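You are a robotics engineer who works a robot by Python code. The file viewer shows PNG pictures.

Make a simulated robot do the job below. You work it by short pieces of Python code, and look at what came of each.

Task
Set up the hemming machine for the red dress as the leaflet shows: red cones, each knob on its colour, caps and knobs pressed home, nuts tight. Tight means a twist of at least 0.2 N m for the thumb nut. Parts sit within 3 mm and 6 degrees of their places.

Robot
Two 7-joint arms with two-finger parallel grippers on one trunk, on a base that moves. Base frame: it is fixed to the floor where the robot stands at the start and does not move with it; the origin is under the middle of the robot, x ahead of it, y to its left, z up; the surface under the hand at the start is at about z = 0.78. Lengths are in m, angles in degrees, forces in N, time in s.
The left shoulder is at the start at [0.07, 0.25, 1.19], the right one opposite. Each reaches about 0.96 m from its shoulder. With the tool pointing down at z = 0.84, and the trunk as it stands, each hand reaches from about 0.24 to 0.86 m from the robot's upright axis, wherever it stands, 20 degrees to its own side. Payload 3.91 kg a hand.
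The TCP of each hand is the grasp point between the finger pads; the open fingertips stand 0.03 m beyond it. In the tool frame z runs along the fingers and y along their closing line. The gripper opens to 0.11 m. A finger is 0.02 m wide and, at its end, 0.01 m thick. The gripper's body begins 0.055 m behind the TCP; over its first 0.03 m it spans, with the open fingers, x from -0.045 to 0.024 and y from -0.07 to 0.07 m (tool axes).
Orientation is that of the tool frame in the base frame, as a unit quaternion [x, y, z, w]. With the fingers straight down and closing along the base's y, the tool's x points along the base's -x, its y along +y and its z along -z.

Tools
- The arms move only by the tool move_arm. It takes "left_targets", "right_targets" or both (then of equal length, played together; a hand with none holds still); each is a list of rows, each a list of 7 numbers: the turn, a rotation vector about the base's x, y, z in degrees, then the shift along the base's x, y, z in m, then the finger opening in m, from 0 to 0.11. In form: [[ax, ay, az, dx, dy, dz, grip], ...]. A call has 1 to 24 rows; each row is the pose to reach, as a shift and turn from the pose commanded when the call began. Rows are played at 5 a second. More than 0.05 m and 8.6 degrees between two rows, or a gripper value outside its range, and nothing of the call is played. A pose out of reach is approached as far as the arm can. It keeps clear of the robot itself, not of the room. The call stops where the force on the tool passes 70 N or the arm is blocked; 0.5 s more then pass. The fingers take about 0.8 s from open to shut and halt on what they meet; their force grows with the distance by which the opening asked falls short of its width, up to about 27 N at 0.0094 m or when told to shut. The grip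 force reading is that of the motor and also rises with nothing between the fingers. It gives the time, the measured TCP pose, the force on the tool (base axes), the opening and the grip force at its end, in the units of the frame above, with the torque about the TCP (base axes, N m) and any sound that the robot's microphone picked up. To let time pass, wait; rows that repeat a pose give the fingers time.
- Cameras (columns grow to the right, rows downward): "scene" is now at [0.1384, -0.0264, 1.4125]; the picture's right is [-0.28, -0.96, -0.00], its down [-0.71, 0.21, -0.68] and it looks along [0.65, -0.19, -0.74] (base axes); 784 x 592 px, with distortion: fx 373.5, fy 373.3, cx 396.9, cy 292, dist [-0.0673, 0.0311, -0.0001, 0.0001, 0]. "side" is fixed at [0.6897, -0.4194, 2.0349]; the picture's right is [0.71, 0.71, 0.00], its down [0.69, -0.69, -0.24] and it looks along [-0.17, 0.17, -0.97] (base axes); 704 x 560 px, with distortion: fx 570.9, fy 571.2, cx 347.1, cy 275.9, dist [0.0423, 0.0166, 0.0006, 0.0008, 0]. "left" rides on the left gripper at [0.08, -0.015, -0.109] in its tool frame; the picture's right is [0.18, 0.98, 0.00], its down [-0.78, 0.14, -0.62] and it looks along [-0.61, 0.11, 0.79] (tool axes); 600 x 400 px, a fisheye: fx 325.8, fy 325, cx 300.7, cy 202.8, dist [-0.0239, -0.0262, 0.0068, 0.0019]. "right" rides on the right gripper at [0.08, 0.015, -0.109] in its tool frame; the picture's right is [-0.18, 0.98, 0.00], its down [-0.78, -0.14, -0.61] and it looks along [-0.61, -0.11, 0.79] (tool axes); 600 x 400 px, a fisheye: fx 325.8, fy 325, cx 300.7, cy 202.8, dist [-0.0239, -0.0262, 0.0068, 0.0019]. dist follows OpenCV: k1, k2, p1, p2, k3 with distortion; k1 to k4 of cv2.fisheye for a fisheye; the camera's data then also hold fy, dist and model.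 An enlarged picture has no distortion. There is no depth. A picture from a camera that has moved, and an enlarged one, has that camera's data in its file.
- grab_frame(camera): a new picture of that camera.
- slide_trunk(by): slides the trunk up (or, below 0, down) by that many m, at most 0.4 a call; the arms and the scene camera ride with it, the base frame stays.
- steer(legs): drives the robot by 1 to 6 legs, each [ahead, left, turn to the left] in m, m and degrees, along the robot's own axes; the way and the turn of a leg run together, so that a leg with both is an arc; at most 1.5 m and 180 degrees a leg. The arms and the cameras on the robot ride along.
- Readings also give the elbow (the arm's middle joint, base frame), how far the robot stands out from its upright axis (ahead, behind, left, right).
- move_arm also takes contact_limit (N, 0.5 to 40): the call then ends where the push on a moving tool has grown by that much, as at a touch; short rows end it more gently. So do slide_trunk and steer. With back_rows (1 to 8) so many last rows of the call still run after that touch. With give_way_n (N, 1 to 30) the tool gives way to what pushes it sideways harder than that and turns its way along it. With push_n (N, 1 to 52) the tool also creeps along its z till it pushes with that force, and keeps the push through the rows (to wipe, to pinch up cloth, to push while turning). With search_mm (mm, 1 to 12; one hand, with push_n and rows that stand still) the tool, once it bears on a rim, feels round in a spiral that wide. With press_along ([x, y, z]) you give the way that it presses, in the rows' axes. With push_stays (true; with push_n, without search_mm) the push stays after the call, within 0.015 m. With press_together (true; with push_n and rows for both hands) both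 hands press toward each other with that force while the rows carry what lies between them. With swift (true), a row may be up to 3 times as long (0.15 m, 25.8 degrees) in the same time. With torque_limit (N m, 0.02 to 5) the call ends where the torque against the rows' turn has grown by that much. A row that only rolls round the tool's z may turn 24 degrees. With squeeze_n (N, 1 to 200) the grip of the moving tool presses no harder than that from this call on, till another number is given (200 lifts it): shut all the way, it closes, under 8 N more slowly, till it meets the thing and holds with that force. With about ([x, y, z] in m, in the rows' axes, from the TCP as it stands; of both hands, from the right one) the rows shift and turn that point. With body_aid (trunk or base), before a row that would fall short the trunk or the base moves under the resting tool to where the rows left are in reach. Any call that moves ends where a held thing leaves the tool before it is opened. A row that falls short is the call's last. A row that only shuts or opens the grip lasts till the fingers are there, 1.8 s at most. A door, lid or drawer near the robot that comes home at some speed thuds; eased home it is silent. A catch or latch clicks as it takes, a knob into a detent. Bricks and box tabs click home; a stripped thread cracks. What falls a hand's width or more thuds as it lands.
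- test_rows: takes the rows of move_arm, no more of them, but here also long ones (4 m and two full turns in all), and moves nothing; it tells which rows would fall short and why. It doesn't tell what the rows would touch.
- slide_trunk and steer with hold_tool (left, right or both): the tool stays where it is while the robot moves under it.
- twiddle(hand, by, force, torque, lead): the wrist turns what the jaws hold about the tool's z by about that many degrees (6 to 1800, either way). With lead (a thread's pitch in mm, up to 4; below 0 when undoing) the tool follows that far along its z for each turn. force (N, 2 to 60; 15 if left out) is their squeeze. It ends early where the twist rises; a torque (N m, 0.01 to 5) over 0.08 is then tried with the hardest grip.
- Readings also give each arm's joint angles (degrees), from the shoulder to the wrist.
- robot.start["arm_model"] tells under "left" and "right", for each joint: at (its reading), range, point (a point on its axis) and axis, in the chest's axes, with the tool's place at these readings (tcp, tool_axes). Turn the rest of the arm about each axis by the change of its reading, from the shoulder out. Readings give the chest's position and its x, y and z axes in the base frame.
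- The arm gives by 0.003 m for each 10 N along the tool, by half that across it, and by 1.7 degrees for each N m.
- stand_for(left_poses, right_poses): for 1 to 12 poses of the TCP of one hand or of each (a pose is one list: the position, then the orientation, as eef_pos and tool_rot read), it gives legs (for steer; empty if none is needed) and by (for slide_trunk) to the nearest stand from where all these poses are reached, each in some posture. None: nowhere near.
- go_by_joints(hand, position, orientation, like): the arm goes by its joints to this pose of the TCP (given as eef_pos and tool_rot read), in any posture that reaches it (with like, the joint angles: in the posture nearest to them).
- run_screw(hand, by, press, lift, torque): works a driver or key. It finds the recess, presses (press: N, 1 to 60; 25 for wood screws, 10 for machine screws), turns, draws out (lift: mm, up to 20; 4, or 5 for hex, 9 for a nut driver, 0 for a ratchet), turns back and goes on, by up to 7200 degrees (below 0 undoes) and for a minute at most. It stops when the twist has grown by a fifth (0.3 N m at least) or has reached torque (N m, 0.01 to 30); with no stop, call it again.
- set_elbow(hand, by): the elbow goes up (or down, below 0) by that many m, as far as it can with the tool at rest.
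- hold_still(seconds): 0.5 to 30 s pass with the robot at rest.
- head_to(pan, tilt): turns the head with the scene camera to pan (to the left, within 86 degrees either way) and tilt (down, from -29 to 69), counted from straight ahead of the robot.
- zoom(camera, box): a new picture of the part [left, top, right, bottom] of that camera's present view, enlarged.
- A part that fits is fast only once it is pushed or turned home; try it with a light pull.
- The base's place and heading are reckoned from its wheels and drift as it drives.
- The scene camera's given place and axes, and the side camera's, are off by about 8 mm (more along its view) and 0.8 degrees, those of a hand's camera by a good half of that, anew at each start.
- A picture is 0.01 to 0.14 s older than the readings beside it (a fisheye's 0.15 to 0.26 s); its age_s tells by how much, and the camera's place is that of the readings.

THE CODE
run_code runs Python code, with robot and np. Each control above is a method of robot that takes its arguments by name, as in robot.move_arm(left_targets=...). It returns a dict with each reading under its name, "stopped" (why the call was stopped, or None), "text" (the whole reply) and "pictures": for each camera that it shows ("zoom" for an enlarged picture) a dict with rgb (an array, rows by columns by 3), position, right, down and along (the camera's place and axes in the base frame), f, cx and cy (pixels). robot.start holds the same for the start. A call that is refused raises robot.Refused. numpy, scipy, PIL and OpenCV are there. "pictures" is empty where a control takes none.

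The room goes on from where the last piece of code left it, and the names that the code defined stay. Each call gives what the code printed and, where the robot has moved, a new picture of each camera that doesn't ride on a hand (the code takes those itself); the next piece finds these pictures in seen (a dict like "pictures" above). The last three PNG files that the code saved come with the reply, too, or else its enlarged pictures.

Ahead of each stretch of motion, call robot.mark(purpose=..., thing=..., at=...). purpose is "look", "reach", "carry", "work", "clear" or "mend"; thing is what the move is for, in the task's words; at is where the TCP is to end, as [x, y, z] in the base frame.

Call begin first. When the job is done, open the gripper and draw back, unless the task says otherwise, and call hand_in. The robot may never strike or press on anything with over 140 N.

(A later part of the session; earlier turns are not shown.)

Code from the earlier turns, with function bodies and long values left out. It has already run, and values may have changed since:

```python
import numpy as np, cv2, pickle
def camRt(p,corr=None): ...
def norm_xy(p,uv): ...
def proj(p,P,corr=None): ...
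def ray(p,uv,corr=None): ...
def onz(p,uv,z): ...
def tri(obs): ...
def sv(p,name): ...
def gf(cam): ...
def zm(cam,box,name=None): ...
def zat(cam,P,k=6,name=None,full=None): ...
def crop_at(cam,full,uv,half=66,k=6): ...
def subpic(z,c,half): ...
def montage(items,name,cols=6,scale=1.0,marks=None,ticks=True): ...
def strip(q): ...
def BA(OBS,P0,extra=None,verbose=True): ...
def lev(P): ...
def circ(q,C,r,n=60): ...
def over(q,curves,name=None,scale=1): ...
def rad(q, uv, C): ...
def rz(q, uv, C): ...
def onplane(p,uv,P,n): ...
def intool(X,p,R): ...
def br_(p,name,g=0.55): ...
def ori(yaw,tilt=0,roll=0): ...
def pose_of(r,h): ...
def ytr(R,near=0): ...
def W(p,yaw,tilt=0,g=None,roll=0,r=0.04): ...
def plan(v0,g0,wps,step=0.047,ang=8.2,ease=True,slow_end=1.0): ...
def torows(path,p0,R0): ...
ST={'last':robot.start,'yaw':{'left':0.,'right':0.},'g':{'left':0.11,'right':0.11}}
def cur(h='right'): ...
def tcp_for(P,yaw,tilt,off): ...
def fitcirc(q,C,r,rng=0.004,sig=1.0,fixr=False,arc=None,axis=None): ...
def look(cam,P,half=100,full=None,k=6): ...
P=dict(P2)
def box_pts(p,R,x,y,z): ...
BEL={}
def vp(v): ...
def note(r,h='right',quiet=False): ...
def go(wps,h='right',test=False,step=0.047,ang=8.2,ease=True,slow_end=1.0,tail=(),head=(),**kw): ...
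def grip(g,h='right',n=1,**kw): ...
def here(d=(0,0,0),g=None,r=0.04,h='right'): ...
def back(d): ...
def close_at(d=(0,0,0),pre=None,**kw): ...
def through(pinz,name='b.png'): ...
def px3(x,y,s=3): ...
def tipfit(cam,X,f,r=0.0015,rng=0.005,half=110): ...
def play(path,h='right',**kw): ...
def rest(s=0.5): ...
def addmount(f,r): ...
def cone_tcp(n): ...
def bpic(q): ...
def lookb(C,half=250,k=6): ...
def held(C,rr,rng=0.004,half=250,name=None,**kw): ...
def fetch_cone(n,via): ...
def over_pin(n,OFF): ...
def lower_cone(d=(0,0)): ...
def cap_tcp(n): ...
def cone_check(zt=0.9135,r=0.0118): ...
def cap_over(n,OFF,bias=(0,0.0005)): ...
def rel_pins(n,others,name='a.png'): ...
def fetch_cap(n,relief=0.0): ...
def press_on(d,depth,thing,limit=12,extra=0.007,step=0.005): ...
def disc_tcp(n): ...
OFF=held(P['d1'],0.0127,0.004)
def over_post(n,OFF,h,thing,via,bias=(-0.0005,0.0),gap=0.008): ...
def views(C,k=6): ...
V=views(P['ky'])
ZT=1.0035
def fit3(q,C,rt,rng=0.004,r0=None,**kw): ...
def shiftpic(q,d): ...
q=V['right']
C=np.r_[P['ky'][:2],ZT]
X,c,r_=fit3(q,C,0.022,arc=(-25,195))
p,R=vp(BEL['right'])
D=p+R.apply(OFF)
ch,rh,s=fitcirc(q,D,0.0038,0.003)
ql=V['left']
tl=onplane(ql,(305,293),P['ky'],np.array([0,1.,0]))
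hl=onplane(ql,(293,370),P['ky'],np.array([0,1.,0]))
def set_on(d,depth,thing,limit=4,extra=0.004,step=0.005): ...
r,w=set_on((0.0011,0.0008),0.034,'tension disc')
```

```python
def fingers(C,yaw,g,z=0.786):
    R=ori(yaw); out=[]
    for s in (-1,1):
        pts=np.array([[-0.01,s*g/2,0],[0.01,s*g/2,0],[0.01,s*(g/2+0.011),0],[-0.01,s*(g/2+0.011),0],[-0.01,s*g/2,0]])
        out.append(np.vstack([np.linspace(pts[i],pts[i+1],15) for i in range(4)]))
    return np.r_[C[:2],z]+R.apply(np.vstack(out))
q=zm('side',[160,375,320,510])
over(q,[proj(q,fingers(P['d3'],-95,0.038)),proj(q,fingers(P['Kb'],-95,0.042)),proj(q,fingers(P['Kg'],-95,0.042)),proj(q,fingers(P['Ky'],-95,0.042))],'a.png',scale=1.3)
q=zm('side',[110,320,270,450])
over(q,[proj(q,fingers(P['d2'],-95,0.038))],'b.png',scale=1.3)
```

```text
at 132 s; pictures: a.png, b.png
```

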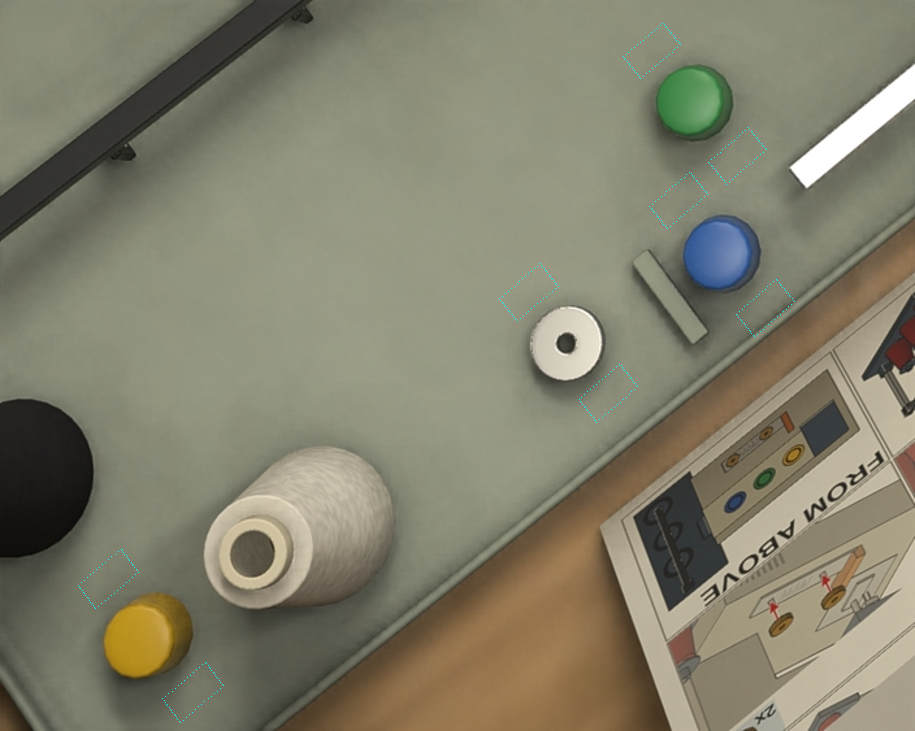

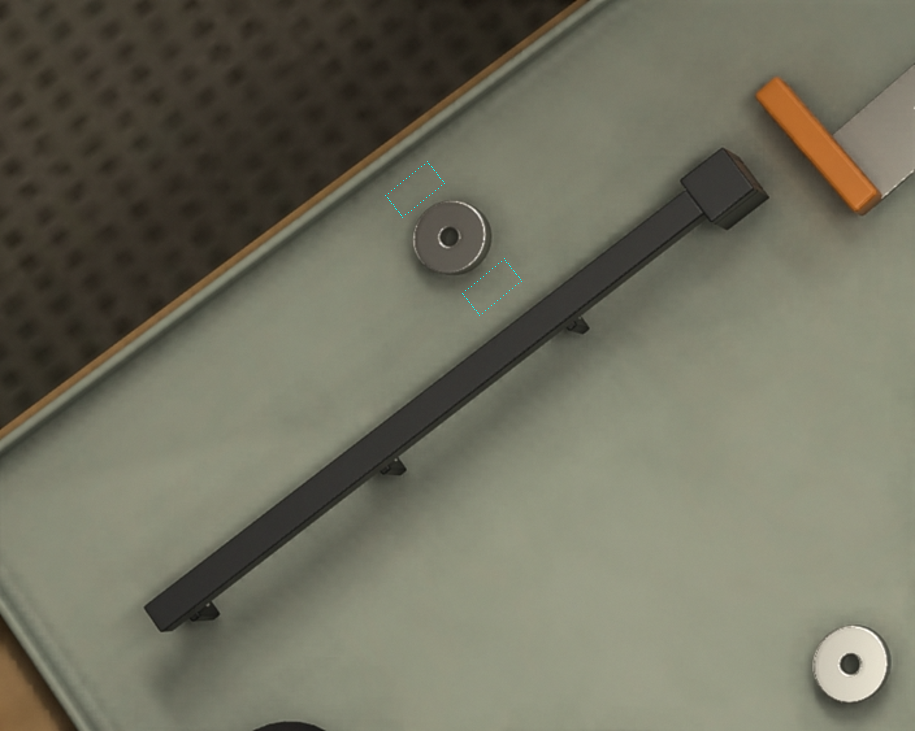

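```python
def fetch(n,thing,z,g,rr,via,bias=(-0.0015,0),gap=(0.022,0.030),sq=16,prev='tension disc',up=0.06,yaw=-95,chk=True,**kw):
    b=BEL['right'].copy()
    robot.mark(purpose='clear',thing=prev,at=(b[:3]+[0,0,up]).tolist())
    grip(g)
    tg=np.r_[P[n][:2]+bias,z]; u=(tg-b[:3])[:2]; u/=np.linalg.norm(u)
    wps=[here([0,0,up],r=0.03)]+via+[W(tg+[0,0,0.13],yaw,0,g,r=0.07),W(tg,yaw,0,g)]
    robot.mark(purpose='reach',thing=thing,at=tg.tolist())
    r=go(wps,step=0.046,slow_end=0.35,tail=[None])
    o=held(P[n],rr,0.005,**kw); assert abs(o[0])<0.004 and abs(o[1]-0.001)<0.004 and r['right_ft_force'][2]<4
    r=close_at(squeeze_n=sq); assert gap[0]<r['right_finger_gap']<gap[1]
    return held(P[n],rr,0.004,**kw)
def post_offset(n,rr,arc=(-25,195),name='c.png',**kw):
    q=bpic(zat('right',P[n],4)); C=np.r_[P[n][:2],ZT]
    X,c,r_=fit3(q,C,0.02095,arc=arc); p,R=vp(BEL['right']); D=p+R.apply(OFF); ch,rh,s=fitcirc(q,D,rr,0.003,**kw)
    print('ring',((X-C)*1000).round(1),round(r_,5),'part',((ch-D)*1000).round(1),round(rh,5),'needed',((X-ch)*1000).round(1))
    over(q,[circ(q,c,r_),circ(q,ch,rh,40)],name); return X-ch
OFF=fetch('d3','tension disc',0.8172,0.038,0.0127,[W([0.66,-0.10,1.09],-95,0,r=0.1)])
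r=over_post('kg',OFF,0.008,'tension disc',[W([0.62,-0.30,1.06],-95,0,r=0.1)],bias=(0,0.0005))
d=post_offset('kg',0.0038); ql=zat('left',P['kg'],6,'b.png')
```

```text
t 132.8 stop None pos [0.6998 0.1649 1.0352] ytr [-94.62  -0.16   0.17] read-bel [ 2.8 -0.1 -1. ] F [0.6, -0.1, 0.4] M [-0.01, -0.01, 0.01] gap 0.0379 gf 0.0 q [ 92. -17. -85.  34. -93.  94. -34.]
t 138.6 stop None pos [ 0.5967 -0.5786  0.8153] ytr [-94.62  -0.16   0.17] read-bel [ 4.4  0.1 -1.9] F [0.5, 0.6, -0.1] M [0.0, 0.01, 0.0] gap 0.0379 gf 0.1 q [ 69.  66. -87.  73. -94.  72. -77.]
seen [ 0.5922 -0.5791  0.7924] d [-1.6 -0.5  0. ] r 0.01288 score 1.14 tool [-0.0005 -0.      0.0248]
t 139.4 stop None pos [ 0.5965 -0.58    0.8147] ytr [-94.94   0.32  -0.01] read-bel [ 4.2 -1.3 -2.5] F [0.4, -0.8, 0.0] M [0.01, 0.02, 0.0] gap 0.0274 gf 15.1 q [ 69.  66. -87.  73. -94.  72. -78.]
seen [ 0.5931 -0.5804  0.7924] d [-0.7 -1.7  0. ] r 0.01298 score 1.14 tool [-0.0016  0.0009  0.0248]
t 144.9 stop None pos [0.697  0.1062 1.0678] ytr [-94.94   0.16  -0.01] read-bel [ 4.9 -0.2 -2.2] F [-0.3, 0.1, 1.2] M [0.0, 0.01, -0.01] gap 0.0274 gf 15.6 q [ 92.  -6. -83.  50. -93.  97. -29.]
ring [-0.2 -0.4  1.8] 0.02117 part [-0.2 -0.5  0. ] 0.0038 needed [  0.1  -0.4 -39.9]
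at 145 s; pictures: scene, side, c.png, b.png
```

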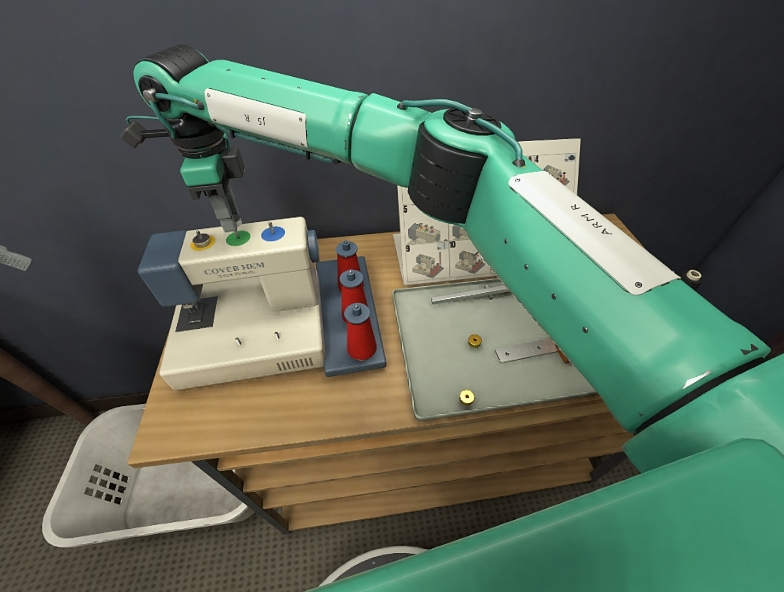

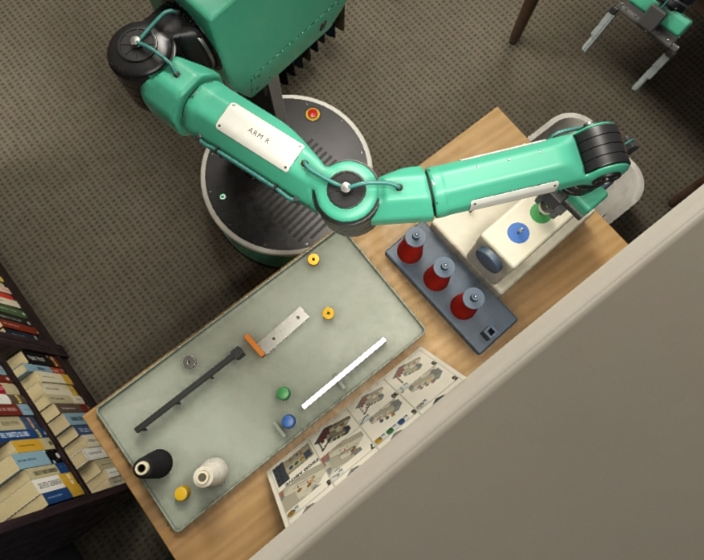

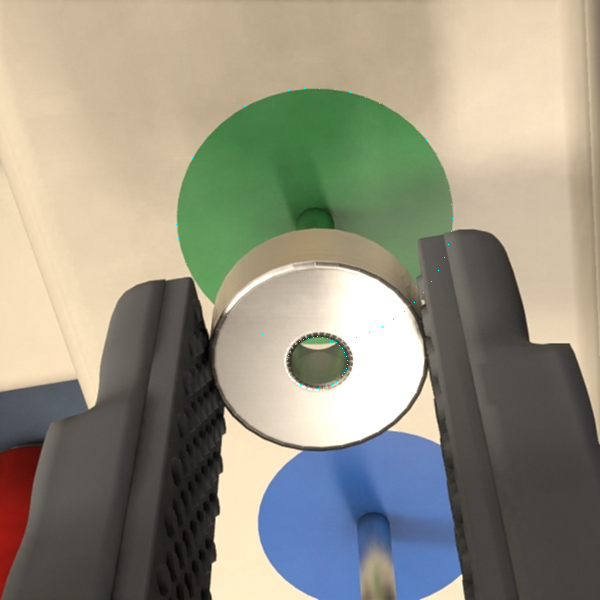

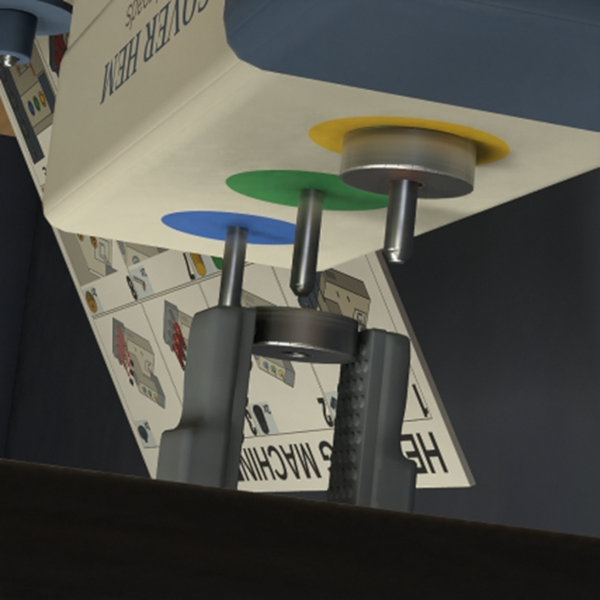

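```python
r,w=set_on((0.0003,-0.0003),0.032,'tension disc'); assert w>0.028
OFF=fetch('d2','tension disc',0.8180,0.038,0.0127,[W([0.62,-0.10,1.09],-95,0,r=0.1)],bias=(-0.002,-0.0005))
r=over_post('kb',OFF,0.008,'tension disc',[W([0.50,-0.30,1.06],-95,0,r=0.1)],bias=(0,0.0003),gap=0.009)
d=post_offset('kb',0.0038); ql=zat('left',P['kb'],6,'b.png')
```

```text
t 147.2 stop stopped in row 8 (right hand): the force on the tool changed by as much as was asked; the commanded pose now lies on the row's line, as far along as the tool got pos [0.6942 0.1065 1.0361] ytr [-94.94   0.33   0.15] read-bel [ 1.8  0.4 -2.3] F [0.3, 1.8, 0.3] M [0.04, -0.01, -0.01] gap 0.0274 gf 14.5 q [ 90.  -5. -84.  51. -94.  94. -29.]
   TEXT: ["stopped in row 8 (right hand): the force on the tool changed by as much as was asked; the commanded pose now lies on the row's line, as far along as the tool got"]
went 0.0317 of 0.032
t 147.8 stop None pos [0.6947 0.1043 1.0358] ytr [-94.94   0.16  -0.01] read-bel [ 2.3 -1.8 -2.6] F [-0.4, 0.0, 0.0] M [-0.02, -0.01, 0.0] gap 0.0381 gf 0.1 q [ 90.  -5. -84.  51. -94.  94. -29.]
t 153.5 stop None pos [ 0.3707 -0.5786  0.8165] ytr [-94.94   0.32  -0.01] read-bel [ 2.2 -0.7 -1.5] F [-0.4, 1.3, -1.1] M [0.02, 0.01, 0.04] gap 0.0381 gf 0.1 q [ 61.  94. -93. 109. -99.  59. -69.]
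seen [ 0.3691 -0.5768  0.7924] d [-1.4  0.6  0. ] r 0.01374 score 1.49 tool [0.0011 0.0005 0.0256]
t 154.5 stop None pos [ 0.3705 -0.5785  0.8167] ytr [-94.94   0.24  -0.09] read-bel [ 2.  -0.6 -1.3] F [0.2, 0.3, -0.4] M [0.0, -0.02, 0.01] gap 0.0262 gf 14.4 q [ 61.  94. -93. 109. -99.  59. -69.]
seen [ 0.3693 -0.5788  0.7924] d [-1.2 -1.4  0. ] r 0.01363 score 1.5 tool [-0.0008  0.0009  0.0256]
t 160.0 stop None pos [0.6899 0.0432 1.0705] ytr [-94.94   0.17   0.15] read-bel [ 2.7 -2.7 -1.4] F [-0.6, -0.5, -0.6] M [-0.02, 0.0, 0.01] gap 0.0262 gf 14.1 q [ 92.   4. -82.  61. -93.  98. -28.]
ring [-0.8  0.6  0.5] 0.02101 part [0.2 0.1 0. ] 0.00395 needed [ -1.    0.2 -42.3]
at 160 s; pictures: scene, side, c.png, b.png
```

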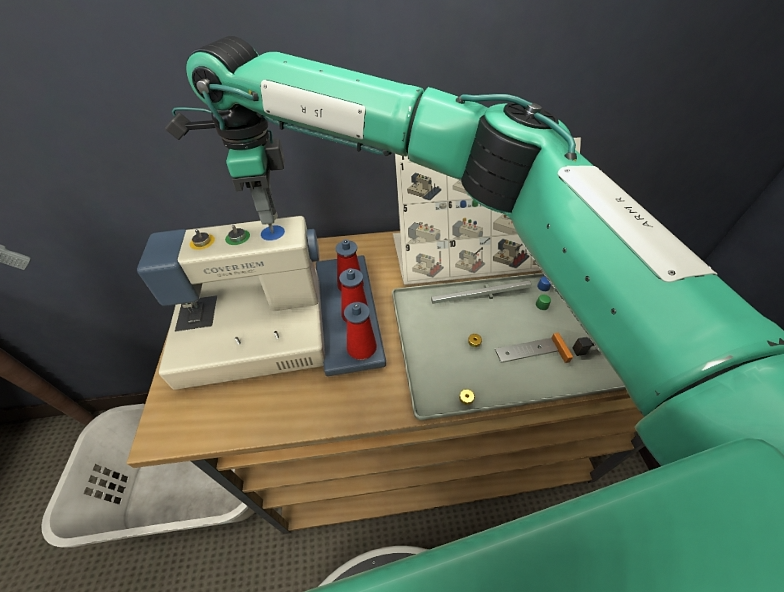

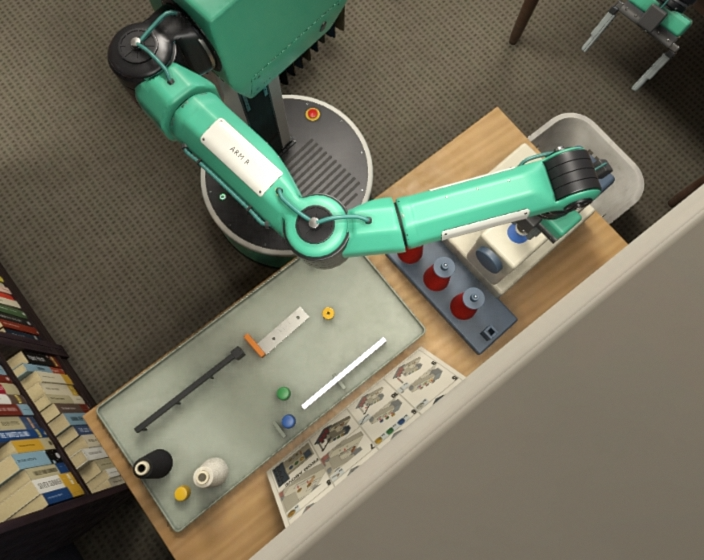

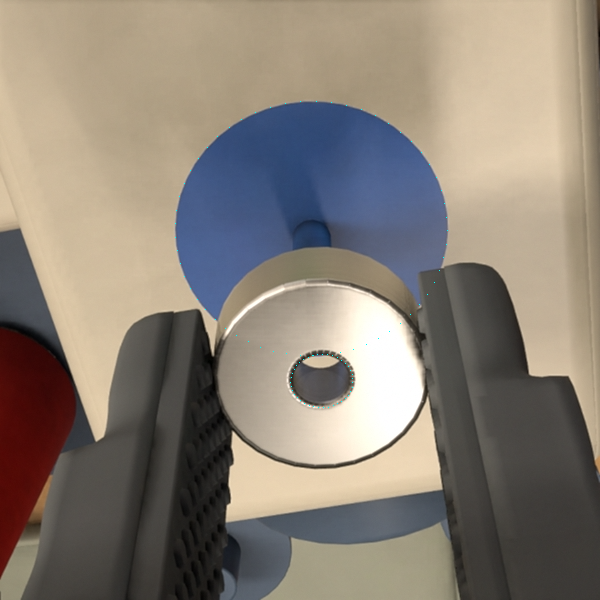

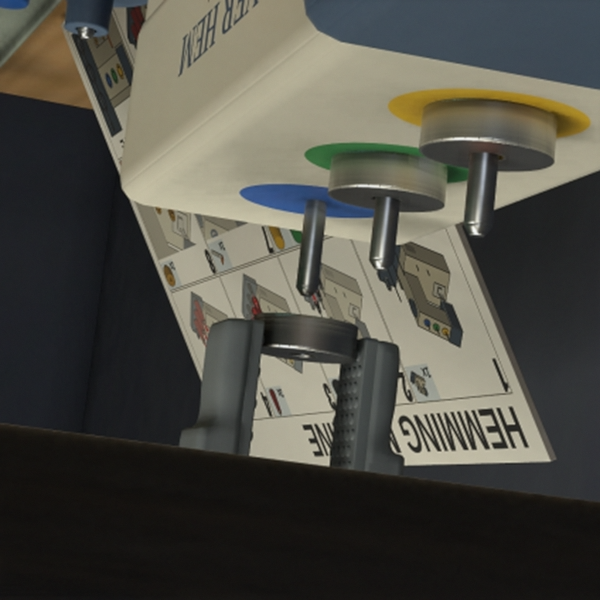

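```python
r,w=set_on((-0.0007,0.0002),0.034,'tension disc'); assert w>0.029
for n,g in (('black',[0.4805,-0.757,0.8908]),('white',[0.573,-0.691,0.8908])):
    q=look('side',np.array(g),100); c,r_,s=fitcirc(q,g,0.0076,0.008,fixr=True); print(n,c,s); P[n]=c
def body_clear(C,yaw,O,rO):
    v=ori(yaw).inv().apply(np.r_[O[:2]-C[:2],0]); return np.hypot(max(abs(v[0])-0.024,0),max(abs(v[1])-0.056,0))-rO
for yaw in (-95,-120,-130,-138,-145,-155): print(yaw,[round(body_clear(P['Ky'],yaw,P[n],0.0185),4) for n in ('black','white')])
for n in ('Ky','Kg','Kb'):
    q=look('side',P[n],100); c,r_,s=fitcirc(q,P[n]-[0,0,0.001],0.0127,0.003); print(n,c,r_)
zat('left',P['kb'],6,'b.png')
```

```text
t 161.2 stop stopped in row 4 (right hand): the force on the tool changed by as much as was asked; the commanded pose now lies on the row's line, as far along as the tool got pos [0.6893 0.0464 1.0622] ytr [-95.03   0.08   0.08] read-bel [ 2.8  0.3 -1.5] F [0.9, -0.4, 0.3] M [-0.01, -0.01, -0.01] gap 0.0263 gf 16.3 q [ 91.   4. -82.  62. -93.  97. -27.]
   TEXT: ["stopped in row 4 (right hand): the force on the tool changed by as much as was asked; the commanded pose now lies on the row's line, as far along as the tool got"]
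went 0.0083 of 0.034
Traceback (most recent call last):
  File "code66", line 2, in <module>
    r,w=set_on((-0.0007,0.0002),0.034,'tension disc'); assert w>0.029
                                                              ^^^^^^^
AssertionError
at 161 s; pictures: scene, side
```

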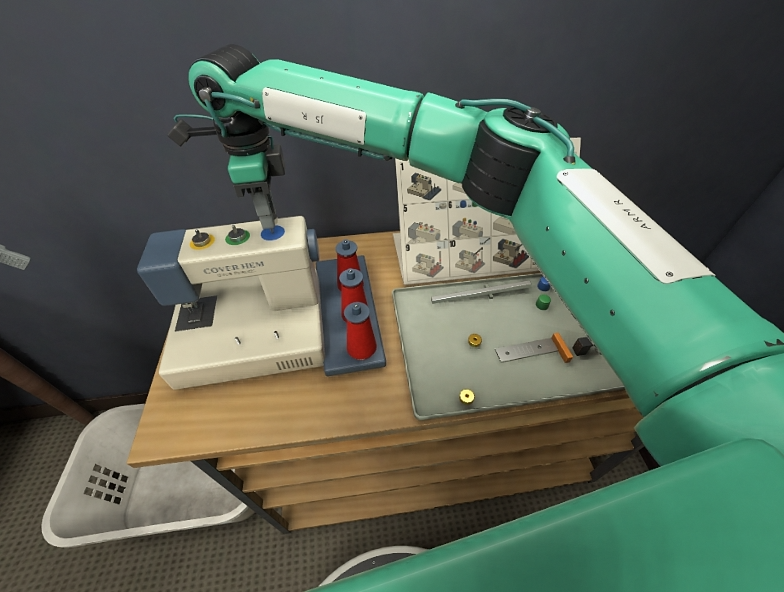

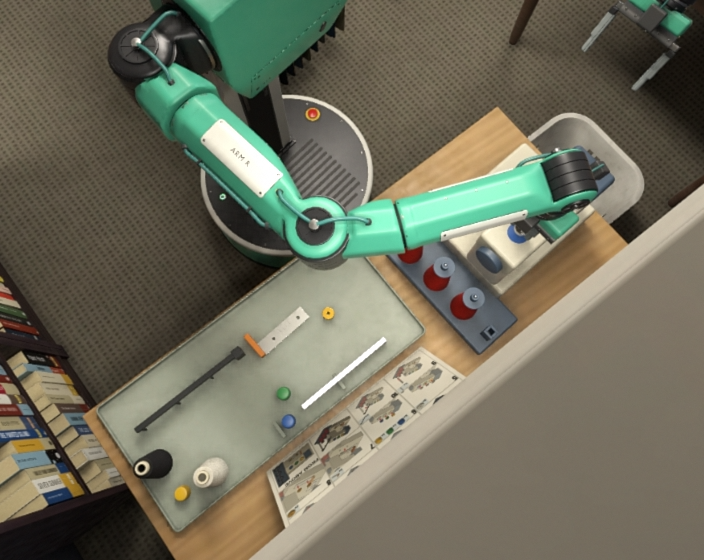

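```python
d=post_offset('kb',0.0038); ql=zat('left',P['kb'],6,'b.png'); qs=zat('scene',P['kb'],6,'a.png')
```

```text
ring [-0.4  1.5  1.1] 0.02109 part [0.3 0.6 0. ] 0.00411 needed [  0.    0.4 -33.4]
at 161 s; pictures: c.png, b.png, a.png
```

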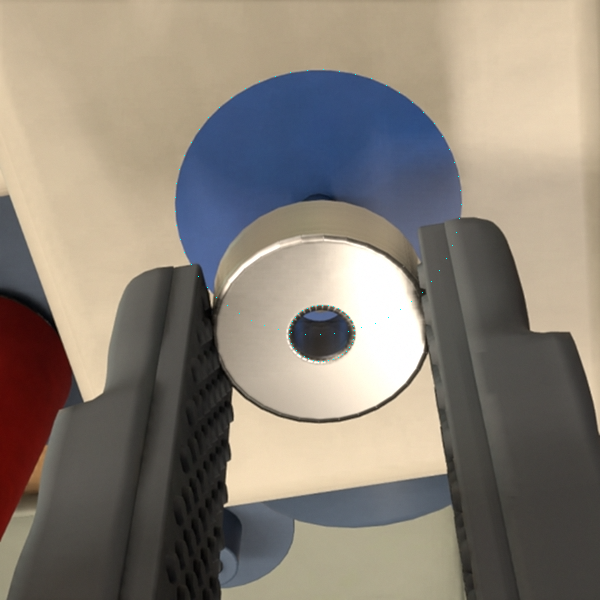

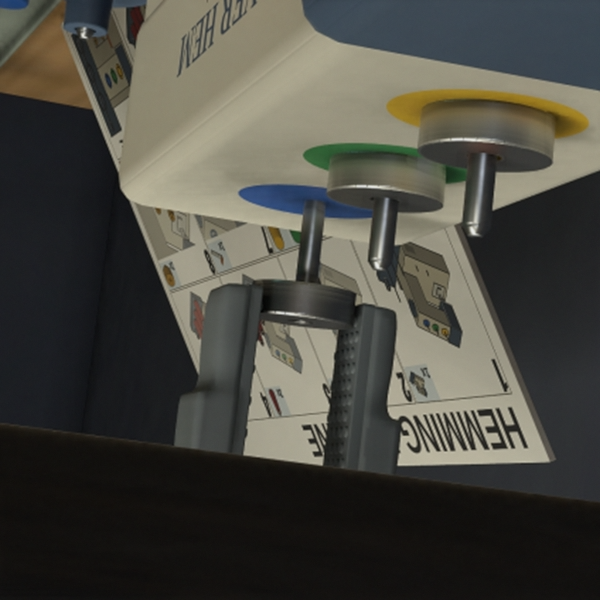

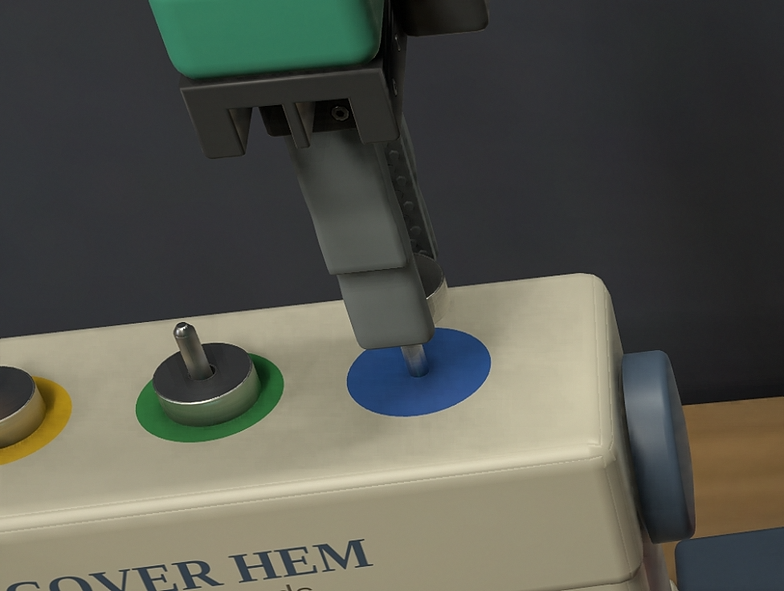

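```python
robot.mark(purpose='carry',thing='tension disc',at=(BEL['right'][:3]+[0.0005,0.0005,-0.0255]).tolist())
z0=BEL['right'][2]
r=go([here([0.0005,0.0005,-0.0005],r=0.0005),here([0.0005,0.0005,-0.029])],step=0.004,ease=False,contact_limit=6); print(z0-BEL['right'][2])
for n,g in (('black',[0.4805,-0.757,0.8908]),('white',[0.573,-0.691,0.8908])):
    q=look('side',np.array(g),100); c,r_,s=fitcirc(q,g,0.0076,0.008,fixr=True); print(n,c,s); P[n]=c
def body_clear(C,yaw,O,rO):
    v=ori(yaw).inv().apply(np.r_[O[:2]-C[:2],0]); return np.hypot(max(abs(v[0])-0.024,0),max(abs(v[1])-0.056,0))-rO
for yaw in (-95,-120,-130,-138,-145,-155): print(yaw,[round(body_clear(P['Ky'],yaw,P[n],0.0185),4) for n in ('black','white')])
for n in ('Ky','Kg','Kb'):
    q=look('side',P[n],100); c,r_,s=fitcirc(q,P[n]-[0,0,0.001],0.0127,0.003); print(n,c,r_)
zat('left',P['kb'],6,'b.png')
```

```text
t 163.6 stop stopped in row 8 (right hand): the force on the tool changed by as much as was asked; the commanded pose now lies on the row's line, as far along as the tool got pos [0.6895 0.0466 1.0372] ytr [-95.03   0.08   0.08] read-bel [ 2.5 -0.  -1.5] F [0.6, -0.5, -0.3] M [0.0, 0.0, -0.01] gap 0.0263 gf 15.9 q [ 90.   4. -83.  62. -94.  95. -27.]
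   TEXT: ["stopped in row 8 (right hand): the force on the tool changed by as much as was asked; the commanded pose now lies on the row's line, as far along as the tool got"]
0.024964864905342
black [ 0.4807 -0.7586  0.8908] 3.448778167421812
white [ 0.5749 -0.6904  0.8908] 2.5113439557271318
-95 [np.float64(0.0032), np.float64(0.0299)]
-120 [np.float64(-0.0008), np.float64(0.0275)]
-130 [np.float64(0.0057), np.float64(0.0227)]
-138 [np.float64(0.0132), np.float64(0.0175)]
-145 [np.float64(0.0194), np.float64(0.0119)]
-155 [np.float64(0.0266), np.float64(0.0027)]
Ky [ 0.5583 -0.762   0.803 ] 0.012504091738265662
Kg [ 0.5626 -0.4821  0.803 ] 0.01230957610284034
Kb [ 0.6115 -0.5149  0.803 ] 0.01229166754822214
at 164 s; pictures: scene, side, b.png
```

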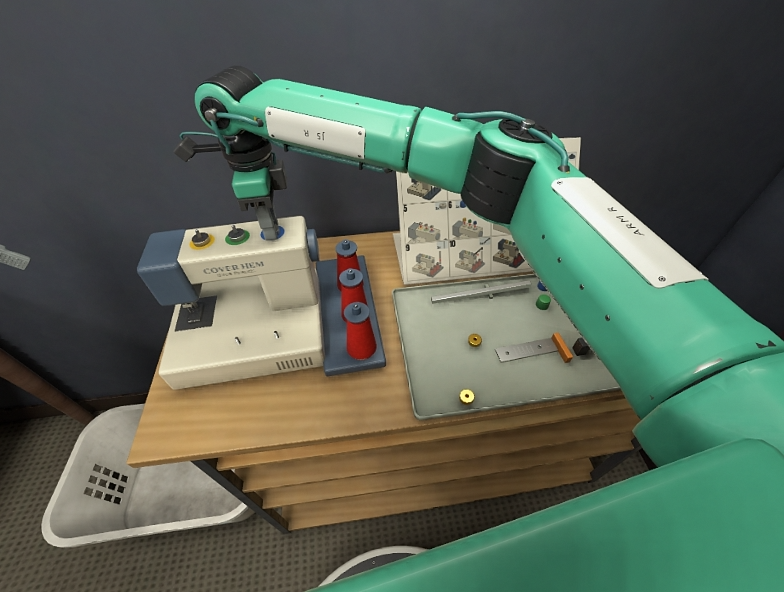

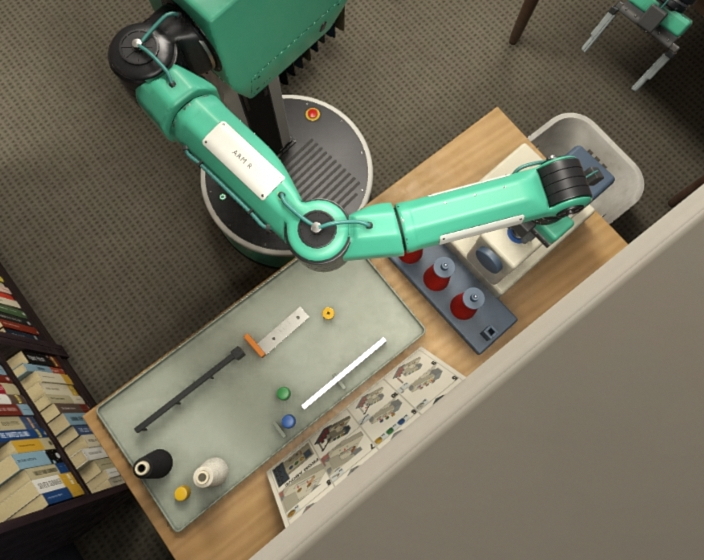

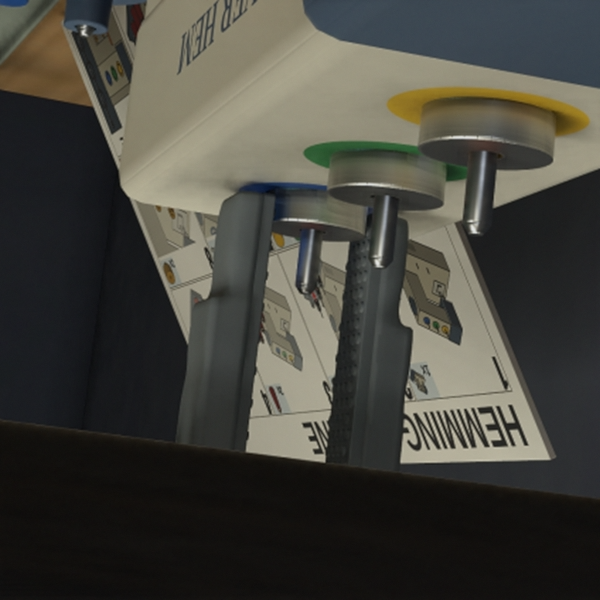

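```python
b=BEL['right'].copy()
robot.mark(purpose='clear',thing='tension disc',at=(b[:3]+[0,0,0.06]).tolist())
grip(0.042)
for n in ('Ky','Kg','Kb'): P[n][2]=0.803
P['Kg'][:2]=[0.5630,-0.4821]; P['Kb'][:2]=[0.6118,-0.5147]
tg=np.r_[P['Ky'][:2]+[-0.002,-0.0005],0.825]
wps=[here([0,0,0.06],r=0.03),W([0.66,-0.12,1.09],-98,0,r=0.1),W(tg+[0,0,0.16],-140,0,0.042,r=0.06),W(tg,-140,0,0.042)]
go(wps,test=True)
robot.mark(purpose='reach',thing='yellow knob',at=tg.tolist())
r=go(wps,step=0.046,slow_end=0.35,tail=[None])
o=held(P['Ky'],0.0124,0.005,name='a.png'); zat('scene',P['Ky']+[0,0,0.03],5,'b.png')
```

```text
t 164.2 stop None pos [0.6892 0.0462 1.0371] ytr [-95.03   0.01   0.16] read-bel [ 2.2 -0.4 -1.6] F [0.0, 0.7, 0.1] M [0.0, -0.02, -0.01] gap 0.0421 gf 0.2 q [ 90.   4. -83.  62. -94.  96. -27.]
23 rows: every row is in reach
t 167.9 stop None pos [ 0.6096 -0.4489  1.0378] ytr [-119.49    0.14    0.21] read-bel [2.8 0.6 1.7] F [-0.8, 0.1, 0.2] M [-0.03, 0.01, 0.02] gap 0.0421 gf 0.0 q [ 85.  63. -78.  90. -93.  97. -34.]
t 171.4 stop None pos [ 0.5585 -0.7635  0.8253] ytr [-140.12    0.32    0.12] read-bel [ 2.1 -1.3  0.3] F [0.7, 0.2, 0.0] M [-0.01, 0.03, -0.01] gap 0.0421 gf 0.2 q [ 66.  66. -84.  45. -86.  72. -63.]
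seen [ 0.5564 -0.7635  0.803 ] d [-2.  -1.8  0. ] r 0.0129 score 1.26 tool [-0.0009  0.001   0.022 ]
at 171 s; pictures: scene, side, a.png, b.png
```

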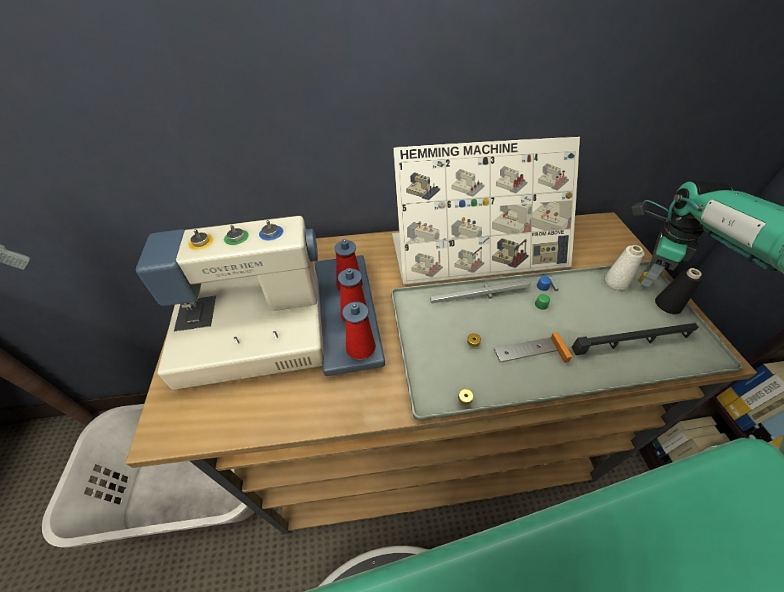

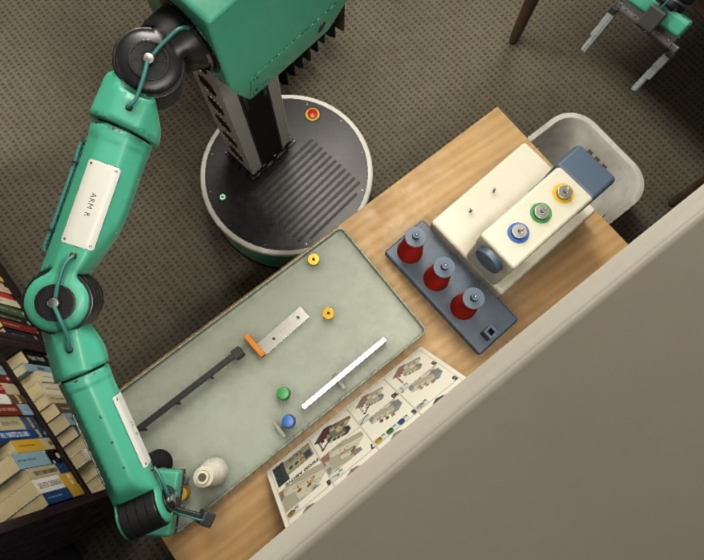

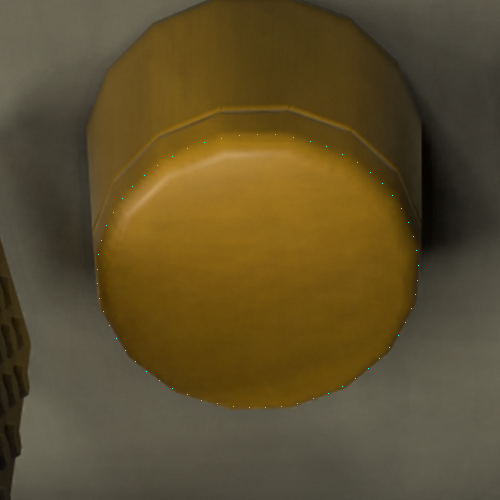

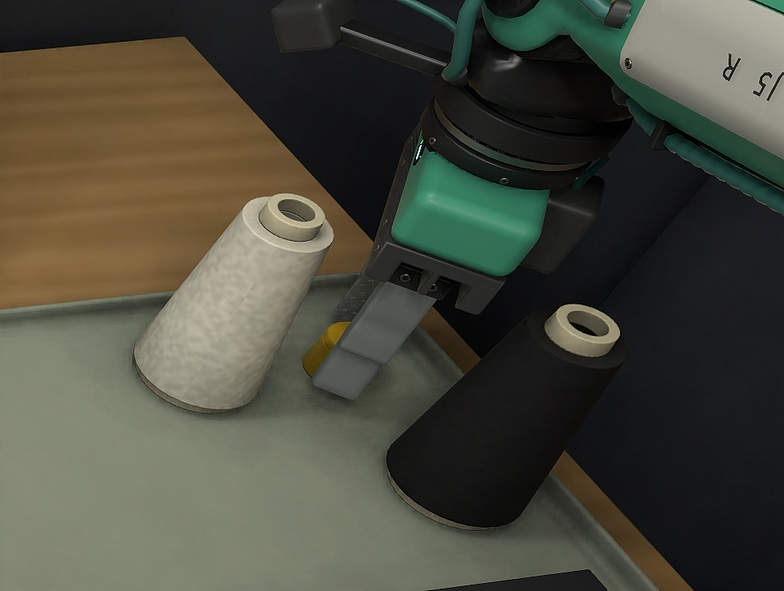

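```python
def go(wps,h='right',test=False,step=0.047,ang=8.3,ease=True,slow_end=1.0,tail=(),head=(),**kw):
    g0=head[-1] if len(head) else ST['g'][h]
    path=plan(BEL[h],g0,wps,step,ang,ease,slow_end)
    if 24<len(path)+len(head)<=28 and step>0.04:
        for se in (slow_end,0.6,0.8):
            p2=plan(BEL[h],g0,wps,0.0495,8.5,ease,se)
            if len(p2)+len(head)<=24: path=p2; break
    for g in head[::-1]: path=np.vstack([np.r_[BEL[h],g],path])
    if test:
        k=max(1,int(np.ceil(len(path)/24))); sub=path[::-1][::k][::-1]
        print(len(path),'rows:',robot.test_rows(**{h+'_targets':torows(sub,*vp(BEL[h]))})['text']); return path
    T=[np.r_[path[-1,:6],path[-1,6] if g is None else g] for g in tail]
    if len(path)<=24<len(path)+len(T):
        r=play(path,h,**kw)
        return r if r['stopped'] else play(np.array(T[:1]),h,**kw)
    return play(np.vstack([path]+T),h,**kw)
r=close_at([0,0,-0.0015],squeeze_n=16); assert 0.023<r['right_finger_gap']<0.031
def knob_fit(C,name=None,q=None):
    # top and bottom rims of the held knob
    q=q or lookb(C-[0,0,0.008],300); a=BEL['right'][3]+180
    ct,rt,s=fitcirc(q,C,0.0128,0.003); cb,rb,s2=fitcirc(q,C-[0,0,0.0187],0.0148,0.003,fixr=True,arc=(a-60,a+60))
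    print('top',((ct-C)*1000).round(1),round(rt,5),'bottom-top',((cb-ct)*1000).round(1))
    if name: over(q,[circ(q,ct,rt),circ(q,cb,rb)],name)
    return ct,cb
ct,cb=knob_fit(P['Ky'],'a.png'); OFF=intool(ct,*vp(BEL['right'])); OFFB=intool(cb,*vp(BEL['right'])); print(OFF,OFFB)
```

```text
t 172.7 stop None pos [ 0.5563 -0.763   0.8228] ytr [-140.12    0.19   -0.18] read-bel [-0.1 -0.8 -0.7] F [0.5, 0.6, 0.4] M [0.01, -0.02, 0.0] gap 0.0265 gf 15.3 q [ 66.  66. -84.  45. -86.  72. -63.]
top [-3.3 -2.8  0. ] 0.01295 bottom-top [  0.8   0.5 -18.7]
[-0.0025  0.0009  0.0205] [-0.0015  0.001   0.0392]
at 173 s; pictures: scene, side, a.png
```

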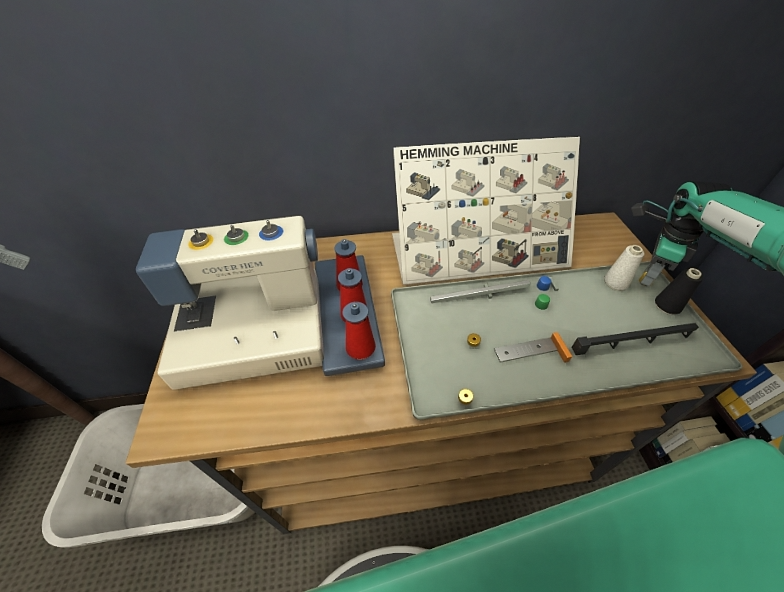

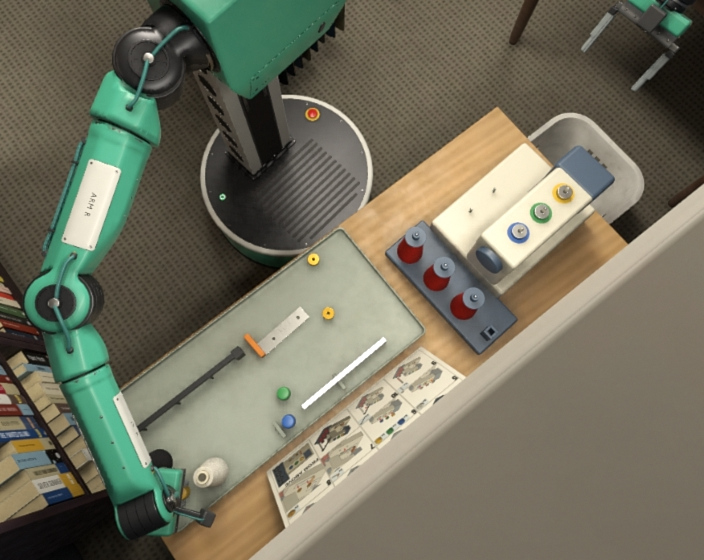

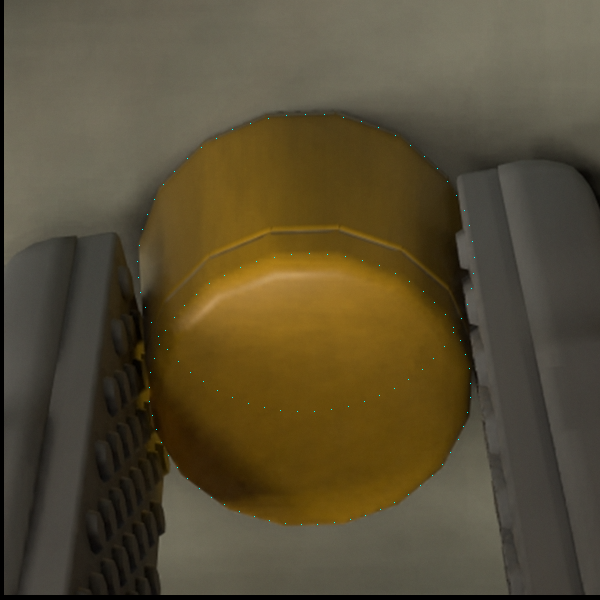

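```python
def knob_over(n,thing,via,lift=0.12,bias=(0,0.0005),gap=0.007):
    tg=tcp_for(P[n]+[*bias,gap],-95,0,OFFB); b=BEL['right'][:3]
    u=(b-tg)[:2]; u/=np.linalg.norm(u)
    wps=[here([0,0,lift],r=0.05)]+via+[W(tg+[*(u*0.12),0.028],-95,0,r=0.07),W(tg+[0,0,0.018],-95,0,r=0.014),W(tg,-95,0)]
    robot.mark(purpose='carry',thing=thing,at=tg.tolist())
    return go(wps,step=0.047,slow_end=0.35,tail=[None,None])
def knob_offset(n):
    q=bpic(zat('right',P[n],4)); C=np.r_[P[n][:2],ZT]
    X,c,r_=fit3(q,C,0.02095,arc=(-10,180)); p,R=vp(BEL['right']); D=p+R.apply(OFF)
    ct,cb=knob_fit(D,None,q)
    print('ring',((X-C)*1000).round(1),round(r_,5),'needed by top',((X-ct)*1000).round(1),'by bottom',((X-cb)*1000).round(1))
    over(q,[circ(q,c,r_),circ(q,ct,0.0129),circ(q,cb,0.0148)],'c.png')
    ql=zat('left',P[n],6); qs=zat('scene',P[n],6)
    for qq,nm in ((ql,'b.png'),(qs,'a.png')):
        arc=None; cr,rr,s=fitcirc(qq,C,0.021,0.005,fixr=True); o=cr-C
        zb=P[n][2]+(cb[2]-X[2])-0.0258
        s_=subpic(qq,proj(qq,P[n]),150)
        over(s_,[circ(s_,cr,0.021),circ(s_,np.r_[cr[:2],zb],0.0148),circ(s_,np.r_[cr[:2],zb+0.0187],0.0129),proj(s_,P[n]+o)],nm,scale=2.5)
    return X-ct,X-cb
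r=knob_over('ky','yellow knob',[W([0.60,-0.45,1.05],-118,0,r=0.12)],lift=0.155)
d=knob_offset('ky')
```

```text
t 178.7 stop None pos [0.7001 0.1645 1.075 ] ytr [-94.94   0.01   0.32] read-bel [ 3.5 -1.6 -0.5] F [-0.2, -0.5, -0.2] M [0.02, -0.01, -0.01] gap 0.0265 gf 15.5 q [ 94. -18. -82.  32. -94.  96. -35.]
t 179.2 stop None pos [0.7002 0.166  1.0735] ytr [-94.94   0.01   0.16] read-bel [ 3.6 -0.1 -2. ] F [0.1, -0.3, -0.3] M [-0.02, -0.02, 0.01] gap 0.0265 gf 15.5 q [ 94. -18. -82.  32. -94.  96. -35.]
top [-0. -0.  0.] 0.01288 bottom-top [  0.3   1.  -18.7]
ring [-0.8  0.2  0.3] 0.02098 needed by top [ -0.6   0.6 -51.3] by bottom [ -0.9  -0.4 -32.6]
at 179 s; pictures: scene, side, c.png, b.png, a.png
```

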